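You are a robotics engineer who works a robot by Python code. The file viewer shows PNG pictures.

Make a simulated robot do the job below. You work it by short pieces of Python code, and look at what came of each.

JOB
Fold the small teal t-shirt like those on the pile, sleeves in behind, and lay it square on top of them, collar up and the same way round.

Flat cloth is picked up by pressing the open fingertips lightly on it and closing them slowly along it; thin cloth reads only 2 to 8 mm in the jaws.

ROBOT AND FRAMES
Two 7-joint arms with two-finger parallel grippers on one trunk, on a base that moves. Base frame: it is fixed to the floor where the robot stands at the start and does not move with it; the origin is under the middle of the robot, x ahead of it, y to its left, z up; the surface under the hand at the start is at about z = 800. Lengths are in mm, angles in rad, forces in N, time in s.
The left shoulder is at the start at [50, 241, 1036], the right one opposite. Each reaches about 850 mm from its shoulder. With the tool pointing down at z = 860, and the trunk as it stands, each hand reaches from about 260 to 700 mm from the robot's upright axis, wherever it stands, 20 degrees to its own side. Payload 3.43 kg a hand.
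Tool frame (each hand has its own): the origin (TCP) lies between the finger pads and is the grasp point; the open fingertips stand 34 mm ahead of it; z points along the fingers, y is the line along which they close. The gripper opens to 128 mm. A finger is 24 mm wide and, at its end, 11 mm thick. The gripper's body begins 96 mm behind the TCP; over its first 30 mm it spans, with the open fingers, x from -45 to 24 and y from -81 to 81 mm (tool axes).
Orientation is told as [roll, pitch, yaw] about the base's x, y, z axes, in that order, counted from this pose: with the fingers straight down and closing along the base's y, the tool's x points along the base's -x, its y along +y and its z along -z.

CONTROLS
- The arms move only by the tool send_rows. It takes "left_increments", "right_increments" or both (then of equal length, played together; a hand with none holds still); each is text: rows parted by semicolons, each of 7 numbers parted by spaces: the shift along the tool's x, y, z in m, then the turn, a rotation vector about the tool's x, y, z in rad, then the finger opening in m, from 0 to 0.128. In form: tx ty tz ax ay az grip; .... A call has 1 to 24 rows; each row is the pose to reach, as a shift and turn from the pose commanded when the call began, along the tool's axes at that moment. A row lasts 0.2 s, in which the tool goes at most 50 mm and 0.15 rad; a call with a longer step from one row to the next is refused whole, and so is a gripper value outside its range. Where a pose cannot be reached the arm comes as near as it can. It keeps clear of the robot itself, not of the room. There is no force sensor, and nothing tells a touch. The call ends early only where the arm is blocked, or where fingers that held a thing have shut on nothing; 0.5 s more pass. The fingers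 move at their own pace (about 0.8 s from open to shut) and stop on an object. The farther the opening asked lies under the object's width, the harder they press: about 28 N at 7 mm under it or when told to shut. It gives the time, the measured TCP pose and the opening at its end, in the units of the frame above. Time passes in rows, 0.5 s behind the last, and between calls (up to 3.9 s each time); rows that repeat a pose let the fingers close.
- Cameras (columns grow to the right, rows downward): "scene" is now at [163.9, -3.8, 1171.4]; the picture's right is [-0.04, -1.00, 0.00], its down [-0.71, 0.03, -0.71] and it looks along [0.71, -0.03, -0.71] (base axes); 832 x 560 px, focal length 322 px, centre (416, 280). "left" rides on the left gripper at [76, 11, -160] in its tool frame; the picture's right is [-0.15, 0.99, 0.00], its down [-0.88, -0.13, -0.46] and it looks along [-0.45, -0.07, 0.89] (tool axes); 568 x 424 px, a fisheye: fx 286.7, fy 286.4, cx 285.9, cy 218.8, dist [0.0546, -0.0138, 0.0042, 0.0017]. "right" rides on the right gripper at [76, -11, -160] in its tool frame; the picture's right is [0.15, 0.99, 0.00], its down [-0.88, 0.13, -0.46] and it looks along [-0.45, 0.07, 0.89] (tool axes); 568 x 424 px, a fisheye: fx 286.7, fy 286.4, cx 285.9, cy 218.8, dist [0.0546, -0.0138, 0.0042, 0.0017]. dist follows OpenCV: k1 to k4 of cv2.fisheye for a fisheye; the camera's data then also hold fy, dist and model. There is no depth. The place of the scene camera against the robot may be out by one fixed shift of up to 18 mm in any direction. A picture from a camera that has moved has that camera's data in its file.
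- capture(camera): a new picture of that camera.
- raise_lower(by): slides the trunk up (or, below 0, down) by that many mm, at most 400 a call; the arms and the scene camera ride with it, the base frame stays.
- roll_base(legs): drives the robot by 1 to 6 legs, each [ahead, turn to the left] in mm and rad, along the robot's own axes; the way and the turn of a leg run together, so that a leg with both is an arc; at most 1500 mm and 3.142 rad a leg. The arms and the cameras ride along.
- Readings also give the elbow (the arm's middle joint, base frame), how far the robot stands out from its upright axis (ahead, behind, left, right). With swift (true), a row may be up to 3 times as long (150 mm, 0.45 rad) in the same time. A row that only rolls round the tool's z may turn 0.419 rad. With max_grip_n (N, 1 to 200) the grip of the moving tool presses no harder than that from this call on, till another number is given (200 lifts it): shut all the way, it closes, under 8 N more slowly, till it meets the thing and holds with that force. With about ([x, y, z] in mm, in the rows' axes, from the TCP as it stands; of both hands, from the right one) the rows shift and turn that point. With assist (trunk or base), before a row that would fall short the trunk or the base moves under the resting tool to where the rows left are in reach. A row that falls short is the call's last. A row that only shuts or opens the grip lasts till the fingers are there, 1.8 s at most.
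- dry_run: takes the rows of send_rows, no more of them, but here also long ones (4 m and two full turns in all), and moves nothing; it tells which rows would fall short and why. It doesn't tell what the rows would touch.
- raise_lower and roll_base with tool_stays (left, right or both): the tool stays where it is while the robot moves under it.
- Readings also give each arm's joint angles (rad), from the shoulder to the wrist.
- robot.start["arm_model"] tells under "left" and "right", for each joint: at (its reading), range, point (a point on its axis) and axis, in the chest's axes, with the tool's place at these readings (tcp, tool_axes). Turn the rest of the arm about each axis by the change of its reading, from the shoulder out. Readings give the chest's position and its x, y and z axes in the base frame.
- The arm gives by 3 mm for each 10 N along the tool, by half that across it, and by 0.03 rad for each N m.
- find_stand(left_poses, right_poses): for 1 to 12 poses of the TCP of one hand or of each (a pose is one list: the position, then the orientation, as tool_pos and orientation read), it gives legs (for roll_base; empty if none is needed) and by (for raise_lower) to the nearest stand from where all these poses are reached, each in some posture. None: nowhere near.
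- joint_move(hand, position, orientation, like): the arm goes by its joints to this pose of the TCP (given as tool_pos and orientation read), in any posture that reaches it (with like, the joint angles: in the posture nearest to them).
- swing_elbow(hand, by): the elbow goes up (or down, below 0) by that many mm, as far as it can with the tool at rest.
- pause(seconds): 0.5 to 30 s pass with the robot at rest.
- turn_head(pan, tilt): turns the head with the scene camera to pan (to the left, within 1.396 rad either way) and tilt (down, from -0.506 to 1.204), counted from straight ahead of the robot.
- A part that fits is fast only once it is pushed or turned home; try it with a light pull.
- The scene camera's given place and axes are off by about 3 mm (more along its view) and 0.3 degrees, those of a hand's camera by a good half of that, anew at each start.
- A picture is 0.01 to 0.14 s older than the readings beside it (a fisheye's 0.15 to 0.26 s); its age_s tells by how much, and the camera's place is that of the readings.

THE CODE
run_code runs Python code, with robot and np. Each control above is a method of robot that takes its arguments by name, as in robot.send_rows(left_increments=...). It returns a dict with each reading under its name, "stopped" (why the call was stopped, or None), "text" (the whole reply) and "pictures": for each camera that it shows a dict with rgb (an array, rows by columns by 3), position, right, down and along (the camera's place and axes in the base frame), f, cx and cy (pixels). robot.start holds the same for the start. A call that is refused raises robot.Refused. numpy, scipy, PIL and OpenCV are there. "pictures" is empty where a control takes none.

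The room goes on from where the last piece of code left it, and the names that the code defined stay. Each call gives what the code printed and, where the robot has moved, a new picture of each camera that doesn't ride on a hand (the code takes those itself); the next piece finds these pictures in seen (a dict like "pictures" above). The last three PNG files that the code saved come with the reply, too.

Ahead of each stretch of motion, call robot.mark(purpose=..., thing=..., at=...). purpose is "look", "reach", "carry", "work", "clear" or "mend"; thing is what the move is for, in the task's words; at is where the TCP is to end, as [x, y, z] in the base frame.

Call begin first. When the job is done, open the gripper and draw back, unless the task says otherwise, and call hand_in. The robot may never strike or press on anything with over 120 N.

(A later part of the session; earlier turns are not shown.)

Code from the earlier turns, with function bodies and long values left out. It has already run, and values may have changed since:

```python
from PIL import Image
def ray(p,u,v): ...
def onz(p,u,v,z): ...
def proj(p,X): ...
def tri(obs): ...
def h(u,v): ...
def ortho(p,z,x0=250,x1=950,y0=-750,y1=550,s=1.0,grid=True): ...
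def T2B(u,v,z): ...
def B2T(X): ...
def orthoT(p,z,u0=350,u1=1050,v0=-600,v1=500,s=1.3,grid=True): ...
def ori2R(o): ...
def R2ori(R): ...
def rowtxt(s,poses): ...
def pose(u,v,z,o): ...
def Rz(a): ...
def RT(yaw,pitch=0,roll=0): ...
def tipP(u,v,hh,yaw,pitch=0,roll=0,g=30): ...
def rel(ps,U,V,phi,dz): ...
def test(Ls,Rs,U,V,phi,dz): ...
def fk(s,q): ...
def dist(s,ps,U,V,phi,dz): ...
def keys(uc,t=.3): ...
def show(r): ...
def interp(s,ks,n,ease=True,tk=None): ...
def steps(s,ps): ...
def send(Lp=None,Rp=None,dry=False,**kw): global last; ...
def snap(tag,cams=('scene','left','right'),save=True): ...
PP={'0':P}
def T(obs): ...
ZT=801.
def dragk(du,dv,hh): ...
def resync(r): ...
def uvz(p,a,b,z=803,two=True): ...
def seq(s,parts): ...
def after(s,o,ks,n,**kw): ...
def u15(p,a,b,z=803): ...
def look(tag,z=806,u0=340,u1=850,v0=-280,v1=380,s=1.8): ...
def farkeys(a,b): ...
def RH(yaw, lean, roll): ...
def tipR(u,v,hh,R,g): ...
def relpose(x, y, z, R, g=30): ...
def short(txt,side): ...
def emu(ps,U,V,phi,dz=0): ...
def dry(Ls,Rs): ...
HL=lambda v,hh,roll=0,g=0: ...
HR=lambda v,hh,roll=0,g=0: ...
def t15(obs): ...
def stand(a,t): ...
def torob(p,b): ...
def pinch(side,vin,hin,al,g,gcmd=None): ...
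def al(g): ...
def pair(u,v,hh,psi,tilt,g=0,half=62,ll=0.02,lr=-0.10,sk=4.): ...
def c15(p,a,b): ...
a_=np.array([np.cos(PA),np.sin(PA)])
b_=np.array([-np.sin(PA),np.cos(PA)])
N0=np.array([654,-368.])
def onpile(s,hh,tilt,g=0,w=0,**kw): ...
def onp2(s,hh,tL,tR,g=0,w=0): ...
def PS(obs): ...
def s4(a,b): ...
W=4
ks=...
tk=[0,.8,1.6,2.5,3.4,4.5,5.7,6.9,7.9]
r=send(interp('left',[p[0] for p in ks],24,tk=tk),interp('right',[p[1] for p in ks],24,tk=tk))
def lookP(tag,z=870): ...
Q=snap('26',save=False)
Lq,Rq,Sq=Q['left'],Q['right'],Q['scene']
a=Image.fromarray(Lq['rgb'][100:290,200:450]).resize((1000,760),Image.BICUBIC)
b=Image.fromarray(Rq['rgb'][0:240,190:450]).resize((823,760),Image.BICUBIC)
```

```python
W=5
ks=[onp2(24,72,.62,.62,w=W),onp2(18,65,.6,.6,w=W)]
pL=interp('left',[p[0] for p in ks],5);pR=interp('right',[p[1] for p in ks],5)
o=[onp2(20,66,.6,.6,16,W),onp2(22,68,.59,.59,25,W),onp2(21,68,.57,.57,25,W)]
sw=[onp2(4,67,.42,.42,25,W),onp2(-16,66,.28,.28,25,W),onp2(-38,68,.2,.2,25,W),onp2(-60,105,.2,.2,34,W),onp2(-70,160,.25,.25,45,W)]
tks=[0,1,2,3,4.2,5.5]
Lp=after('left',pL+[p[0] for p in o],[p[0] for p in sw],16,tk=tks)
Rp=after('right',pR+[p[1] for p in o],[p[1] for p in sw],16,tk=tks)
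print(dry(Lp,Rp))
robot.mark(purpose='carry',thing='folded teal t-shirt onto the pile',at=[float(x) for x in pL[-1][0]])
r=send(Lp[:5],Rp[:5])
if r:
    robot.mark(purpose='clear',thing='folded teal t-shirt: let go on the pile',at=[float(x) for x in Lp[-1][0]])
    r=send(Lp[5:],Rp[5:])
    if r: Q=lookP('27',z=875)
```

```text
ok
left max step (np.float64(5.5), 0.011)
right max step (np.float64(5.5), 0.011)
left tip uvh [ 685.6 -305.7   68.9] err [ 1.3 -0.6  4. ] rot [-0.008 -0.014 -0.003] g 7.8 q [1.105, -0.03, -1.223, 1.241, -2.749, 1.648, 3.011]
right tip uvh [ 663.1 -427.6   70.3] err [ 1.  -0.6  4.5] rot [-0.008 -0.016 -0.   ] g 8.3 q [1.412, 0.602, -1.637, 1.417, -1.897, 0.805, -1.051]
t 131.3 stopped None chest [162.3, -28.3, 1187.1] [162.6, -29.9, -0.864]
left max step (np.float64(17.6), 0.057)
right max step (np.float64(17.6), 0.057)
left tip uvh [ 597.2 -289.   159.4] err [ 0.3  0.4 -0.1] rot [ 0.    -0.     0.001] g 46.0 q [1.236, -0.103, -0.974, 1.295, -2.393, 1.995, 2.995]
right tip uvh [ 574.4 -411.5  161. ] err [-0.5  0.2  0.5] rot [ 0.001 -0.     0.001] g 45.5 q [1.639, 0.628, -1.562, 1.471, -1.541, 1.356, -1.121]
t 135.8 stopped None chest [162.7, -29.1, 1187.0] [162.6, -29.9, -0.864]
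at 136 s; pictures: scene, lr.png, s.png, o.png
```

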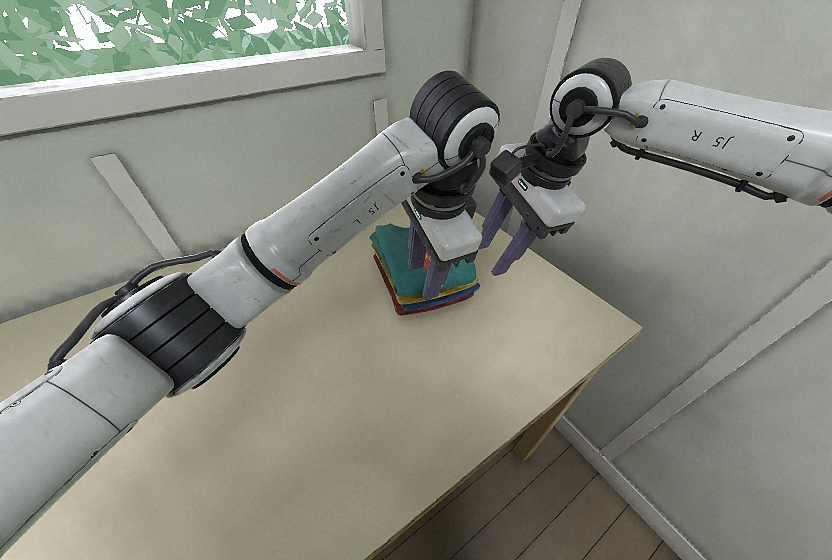

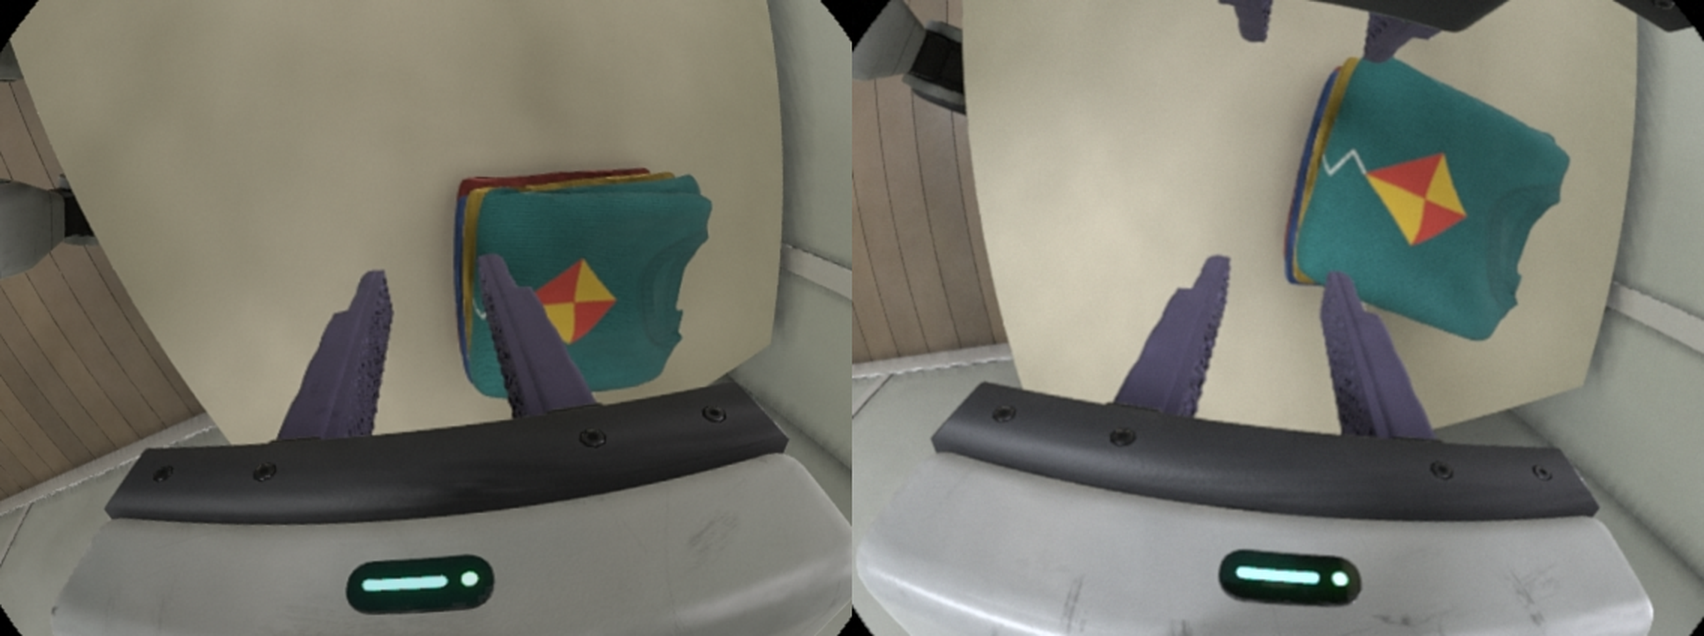

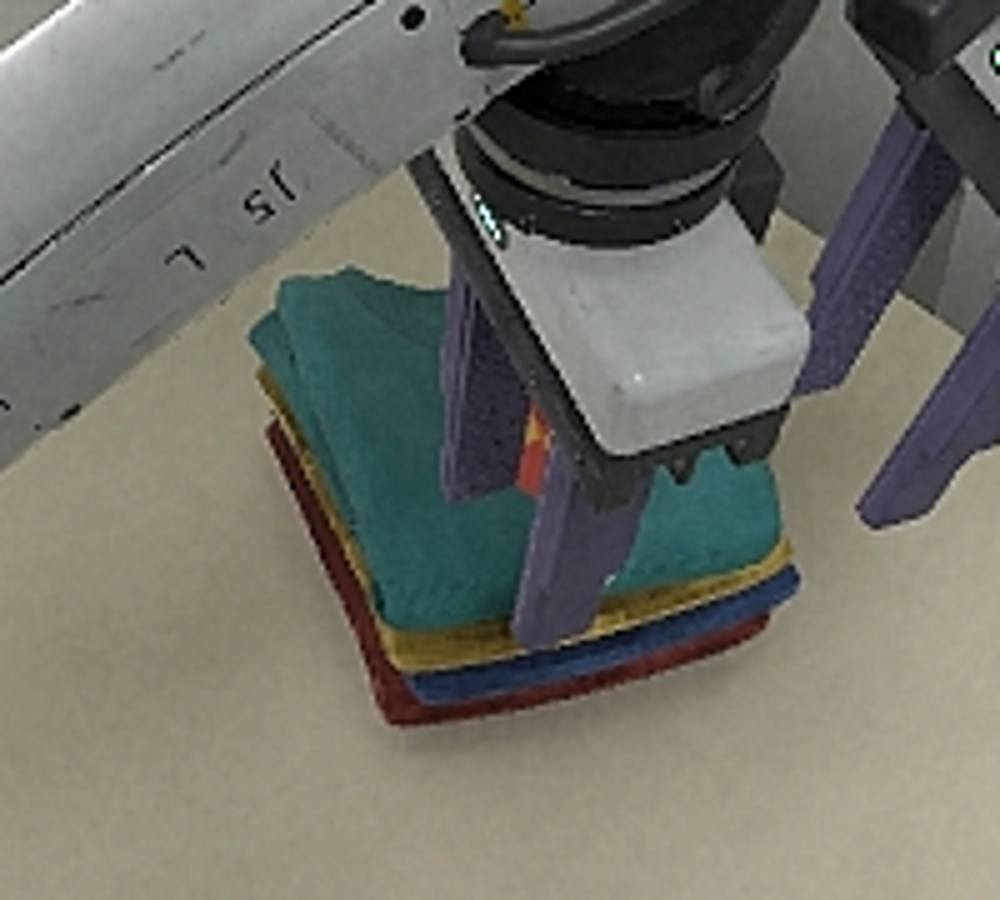

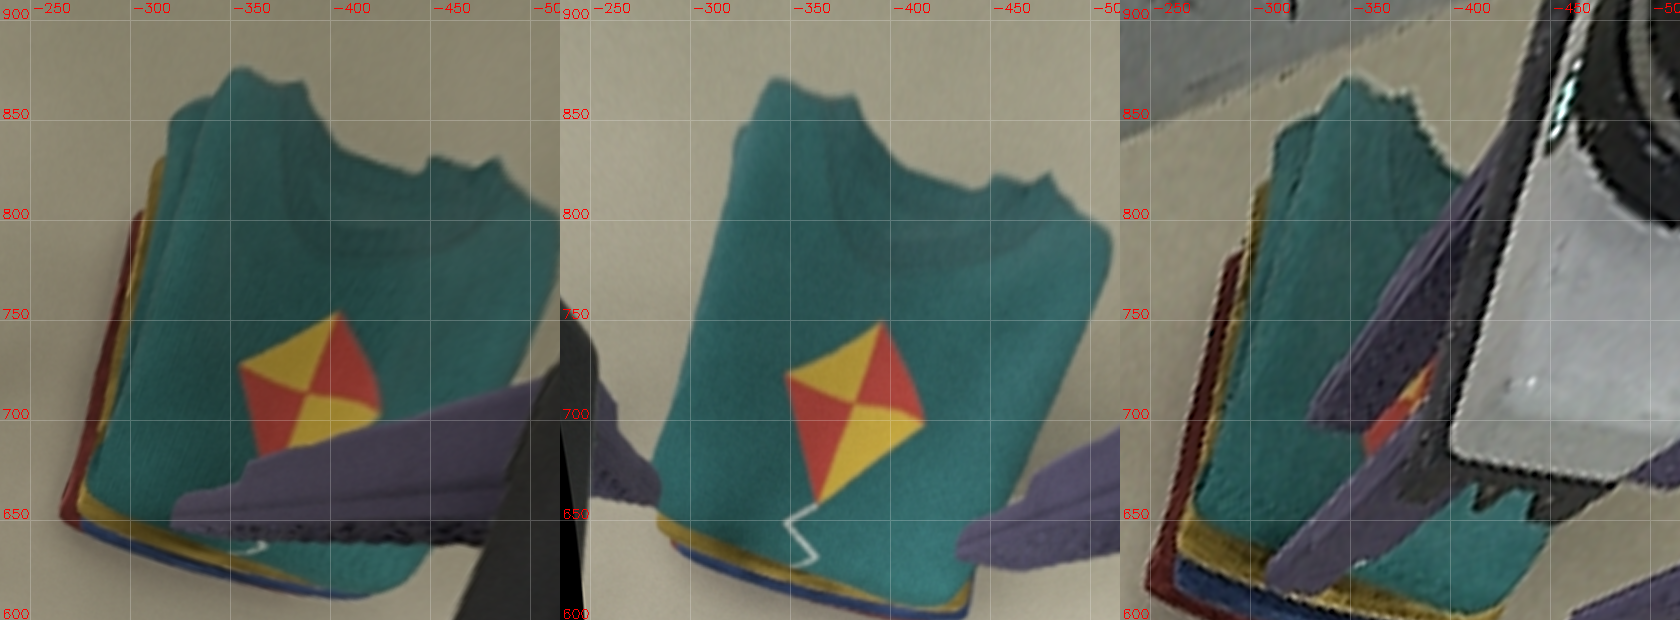

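```python
Lq,Rq,Sq=Q['left'],Q['right'],Q['scene']
def s5(a,b): return (Sq,320+(a+.5)/5-.5,170+(b+.5)/5-.5)
print('kite top',PS([c15(Lq,615,298),c15(Rq,1467-852,214)]))
print('kite mid',PS([c15(Lq,575,302),c15(Rq,1425-852,198)]))
print('kite left',PS([c15(Lq,583,259),c15(Rq,1443-852,152)]))
print('kite right',PS([c15(Lq,569,345),c15(Rq,1414-852,246)]))
print('neck R',PS([c15(Lq,681,338),c15(Rq,1517-852,302)]))
print('neck L',PS([c15(Lq,708,239),c15(Rq,1559-852,201),s5(350,267)]))
print('sh L',PS([c15(Lq,710,201),c15(Rq,1569-852,157),s5(284,281)]))
print('hem L',PS([c15(Lq,690,177),c15(Rq,1551-852,134),s5(250,333)]))
print('yel nearL',PS([c15(Lq,473,192),c15(Rq,1349-852,59),s5(392,660)]))
print('yel farL',PS([c15(Lq,671,174),s5(257,374)]))
print('red nearL',PS([c15(Lq,463,181),s5(388,718)]),'red farL',PS([c15(Lq,644,169),s5(267,428)]))
A=PP['21']['scene']
ims=[orthoT(p,z,u0=570,u1=910,v0=-520,v1=-220,s=1.8) for z in (812,848) for p in (A,Sq)]
Image.fromarray(np.vstack([np.hstack(ims[:2]),np.hstack(ims[2:])])).save('o.png')
a=Image.fromarray(Lq['rgb'][95:285,285:495]).resize((945,855),Image.BICUBIC);b=Image.fromarray(Rq['rgb'][25:240,275:495]).resize((875,855),Image.BICUBIC)
Image.fromarray(np.hstack([np.array(a),np.array(b)])).save('z.png')
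```

```text
kite top (array([94., -9., 84.]), [2.1, 2.1])
kite mid (array([55., -4., 82.]), [3.2, 3.2])
kite left (array([60., 32., 85.]), [3.1, 3.1])
kite right (array([ 49., -40.,  86.]), [1.5, 1.5])
neck R (array([187., -77.,  77.]), [2.7, 2.7])
neck L (array([209.,  23.,  75.]), [4.4, 1.8, 2.8])
sh L (array([192.,  63.,  88.]), [3.4, 1.4, 2.0])
hem L (array([189.,  81.,  66.]), [4.0, 2.3, 2.0])
yel nearL (array([-7., 89., 45.]), [4.0, 3.2, 2.4])
yel farL (array([224.,  71.,  11.]), [1.4, 1.4])
red nearL (array([ 6., 89., -6.]), [1.7, 1.7]) red farL (array([199.,  76.,  -3.]), [1.2, 1.2])
at 136 s; pictures: o.png, z.png
```

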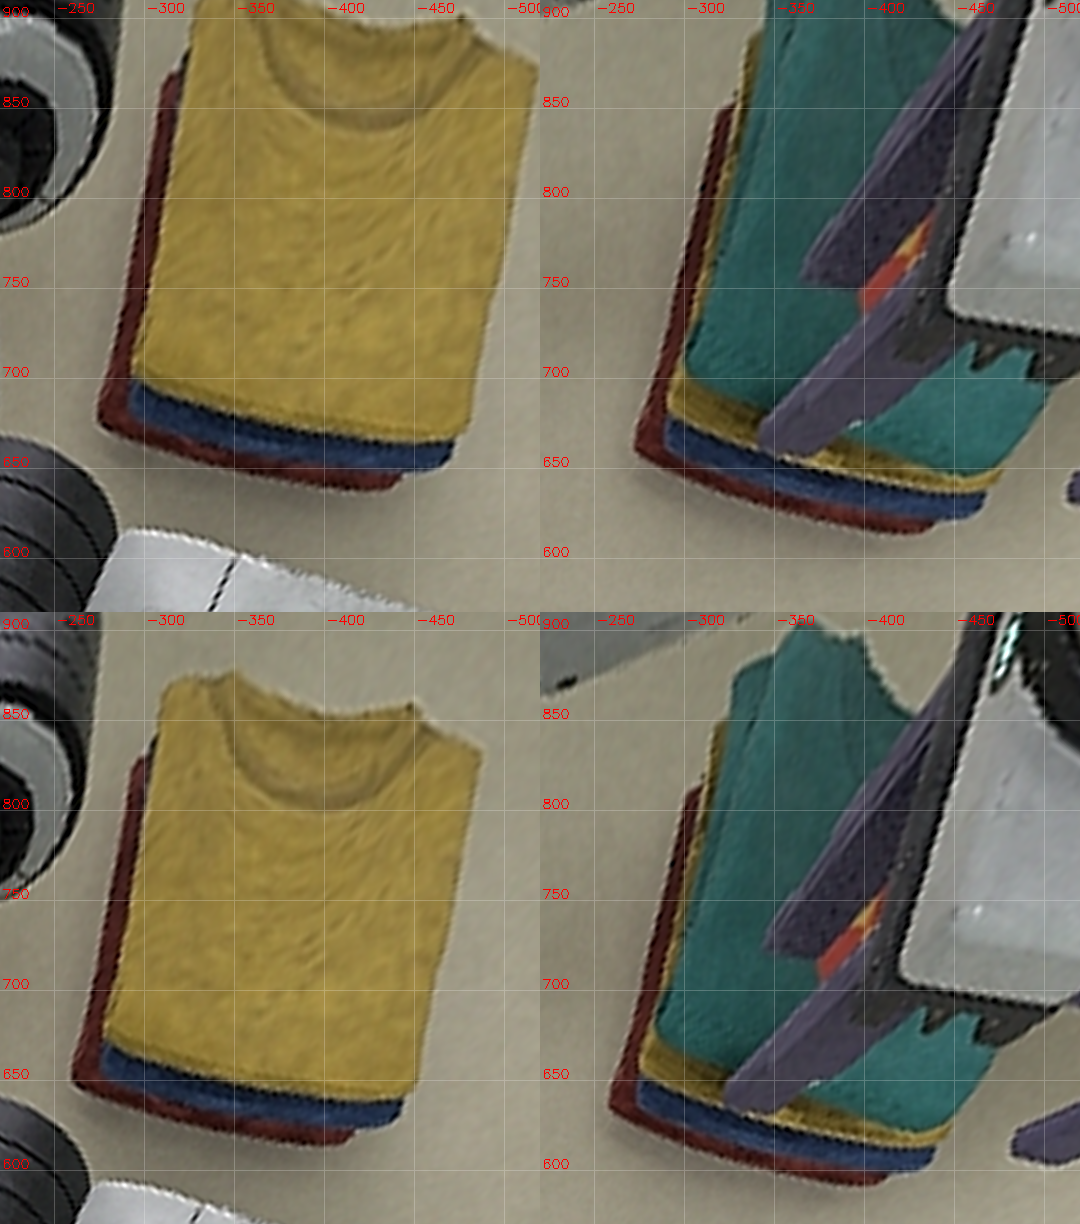

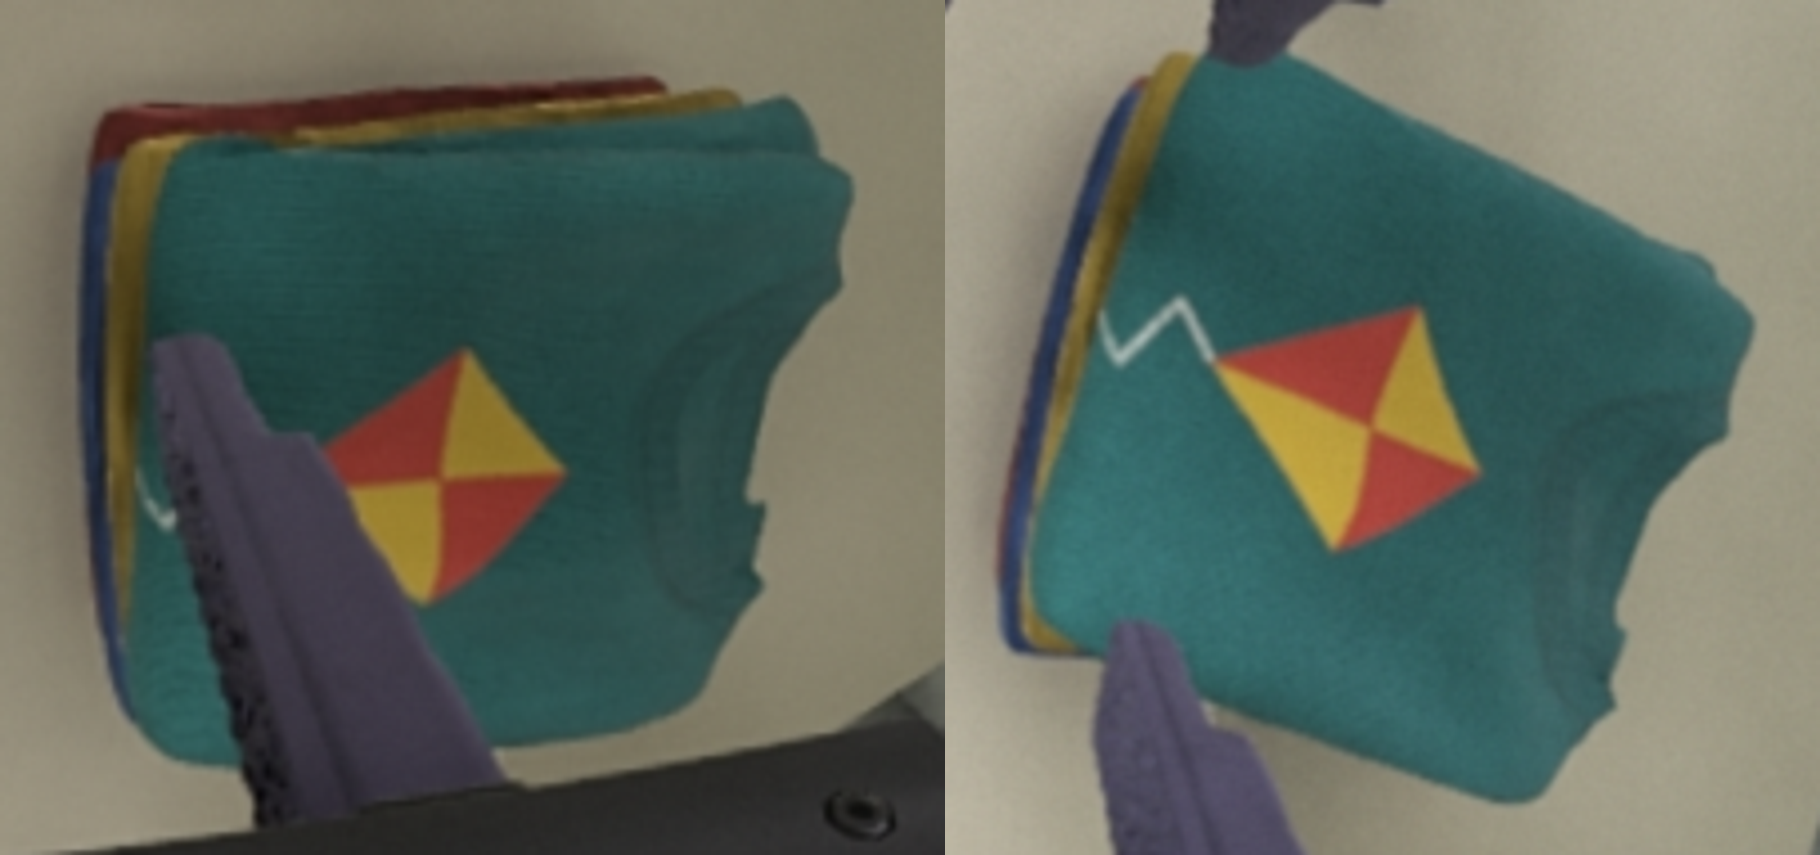

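```python
kL=pair(520,-150,235,0.85,0.1,g=128,half=62)[0]
kR=pair(470,-365,225,1.25,0.1,g=128,half=62)[1]
robot.mark(purpose='clear',thing='folded teal t-shirt on the pile',at=[float(x) for x in kL[0]])
r=send(interp('left',[kL],12),interp('right',[kR],12))
if r:
    Q=lookP('28',z=878)
    Image.fromarray(Q['scene']['rgb'][190:340,340:510]).resize((1190,1050),Image.BICUBIC).save('s.png')
```

```text
left max step (np.float64(21.7), 0.06)
right max step (np.float64(14.6), 0.022)
left tip uvh [ 560.7 -103.5  234.3] err [-0.2 -0.1 -0.2] rot [ 0.002  0.    -0.002] g 127.9 q [1.611, 0.576, -1.223, 1.981, -1.478, 1.847, 2.822]
right tip uvh [ 449.3 -424.1  225.6] err [-1.2  0.   0.1] rot [ 0.001 -0.001 -0.002] g 127.4 q [1.805, 0.894, -1.545, 1.749, -1.365, 1.607, -0.939]
t 138.7 stopped None chest [162.5, -29.1, 1187.8] [162.6, -29.9, -0.864]
at 139 s; pictures: scene, lr.png, o.png, s.png
```

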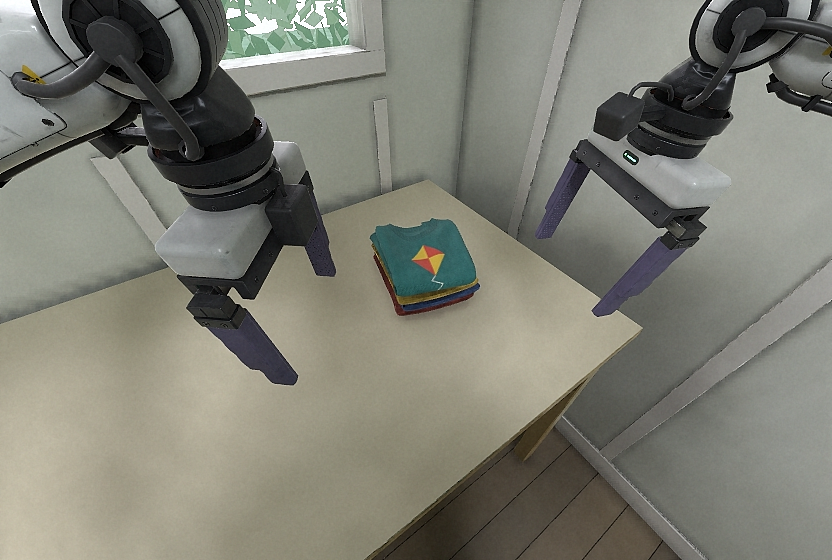

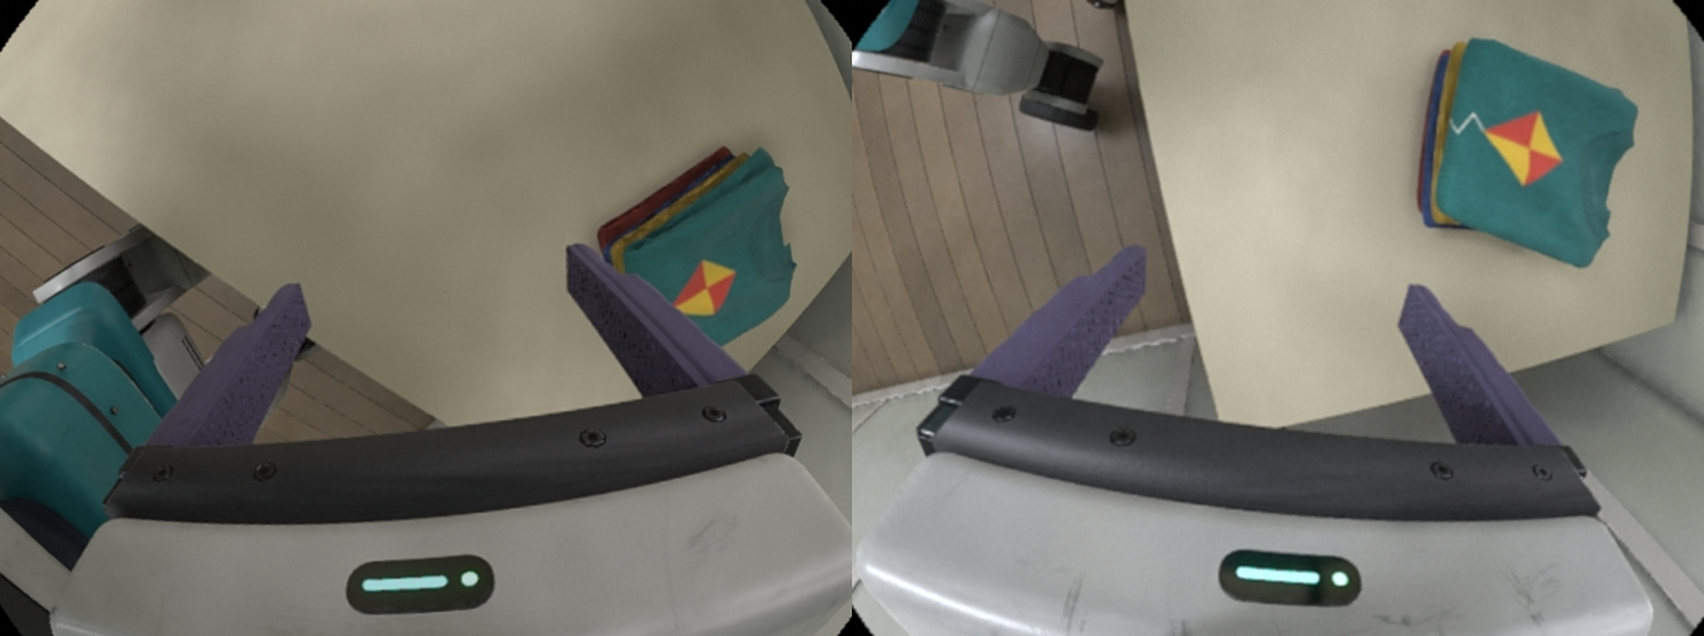

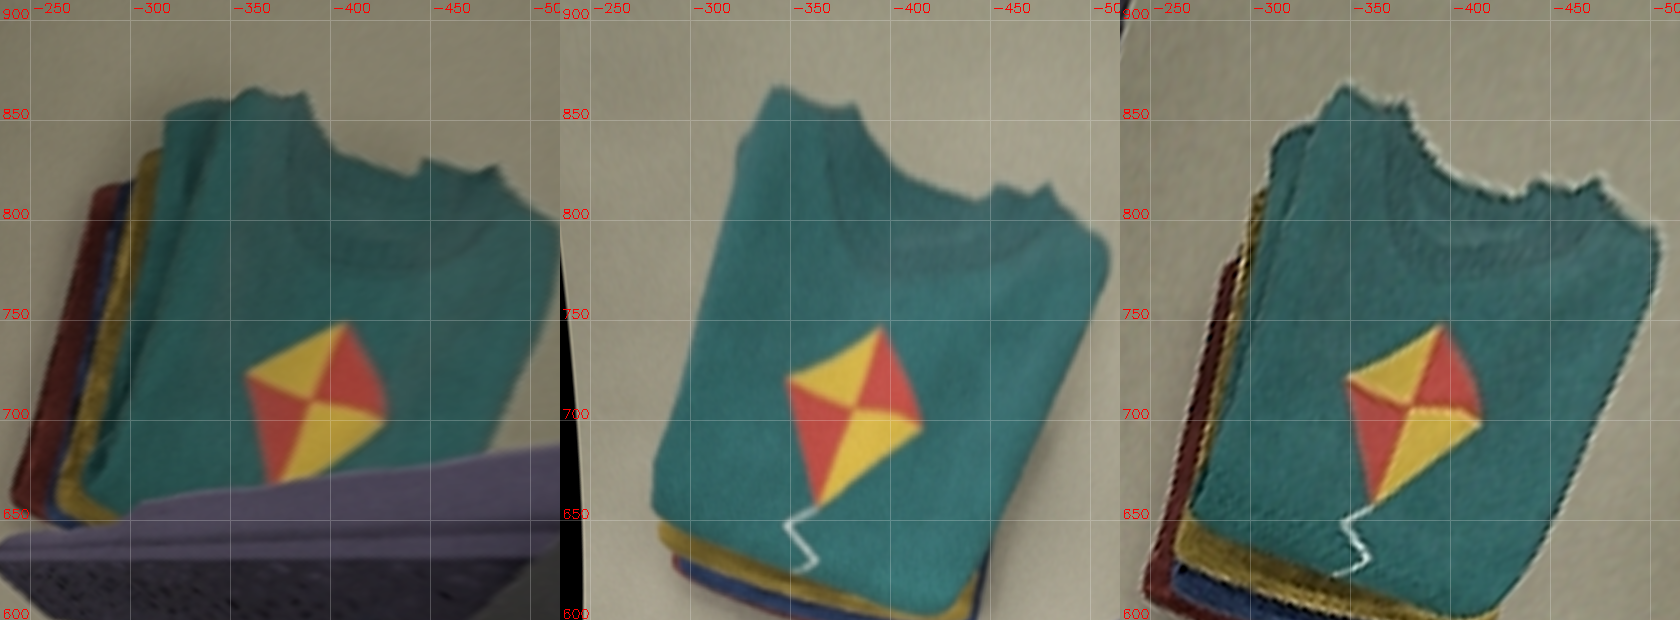

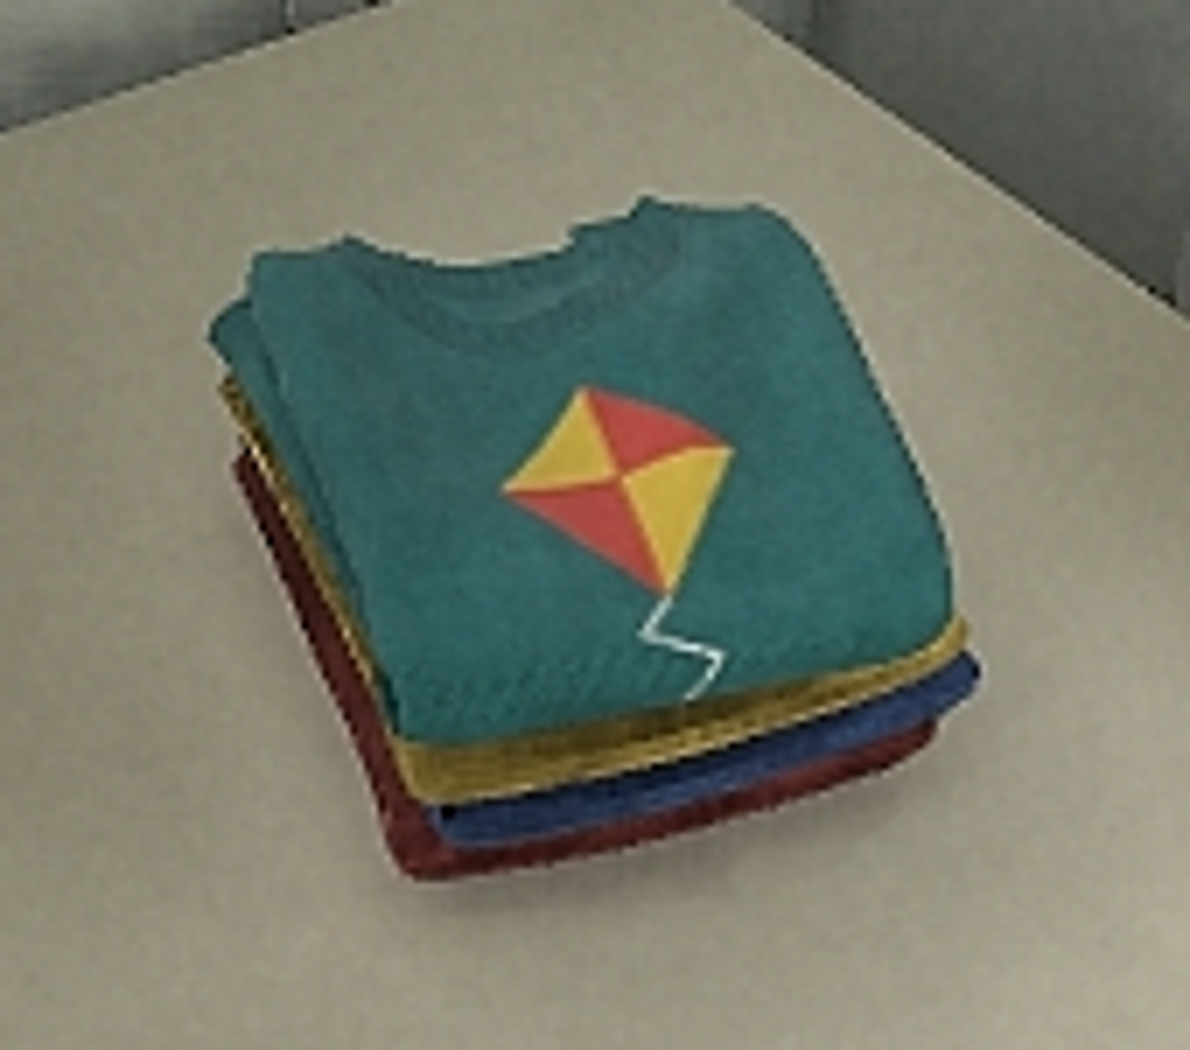

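Request:
hand_in()

```text
Handed in.
```

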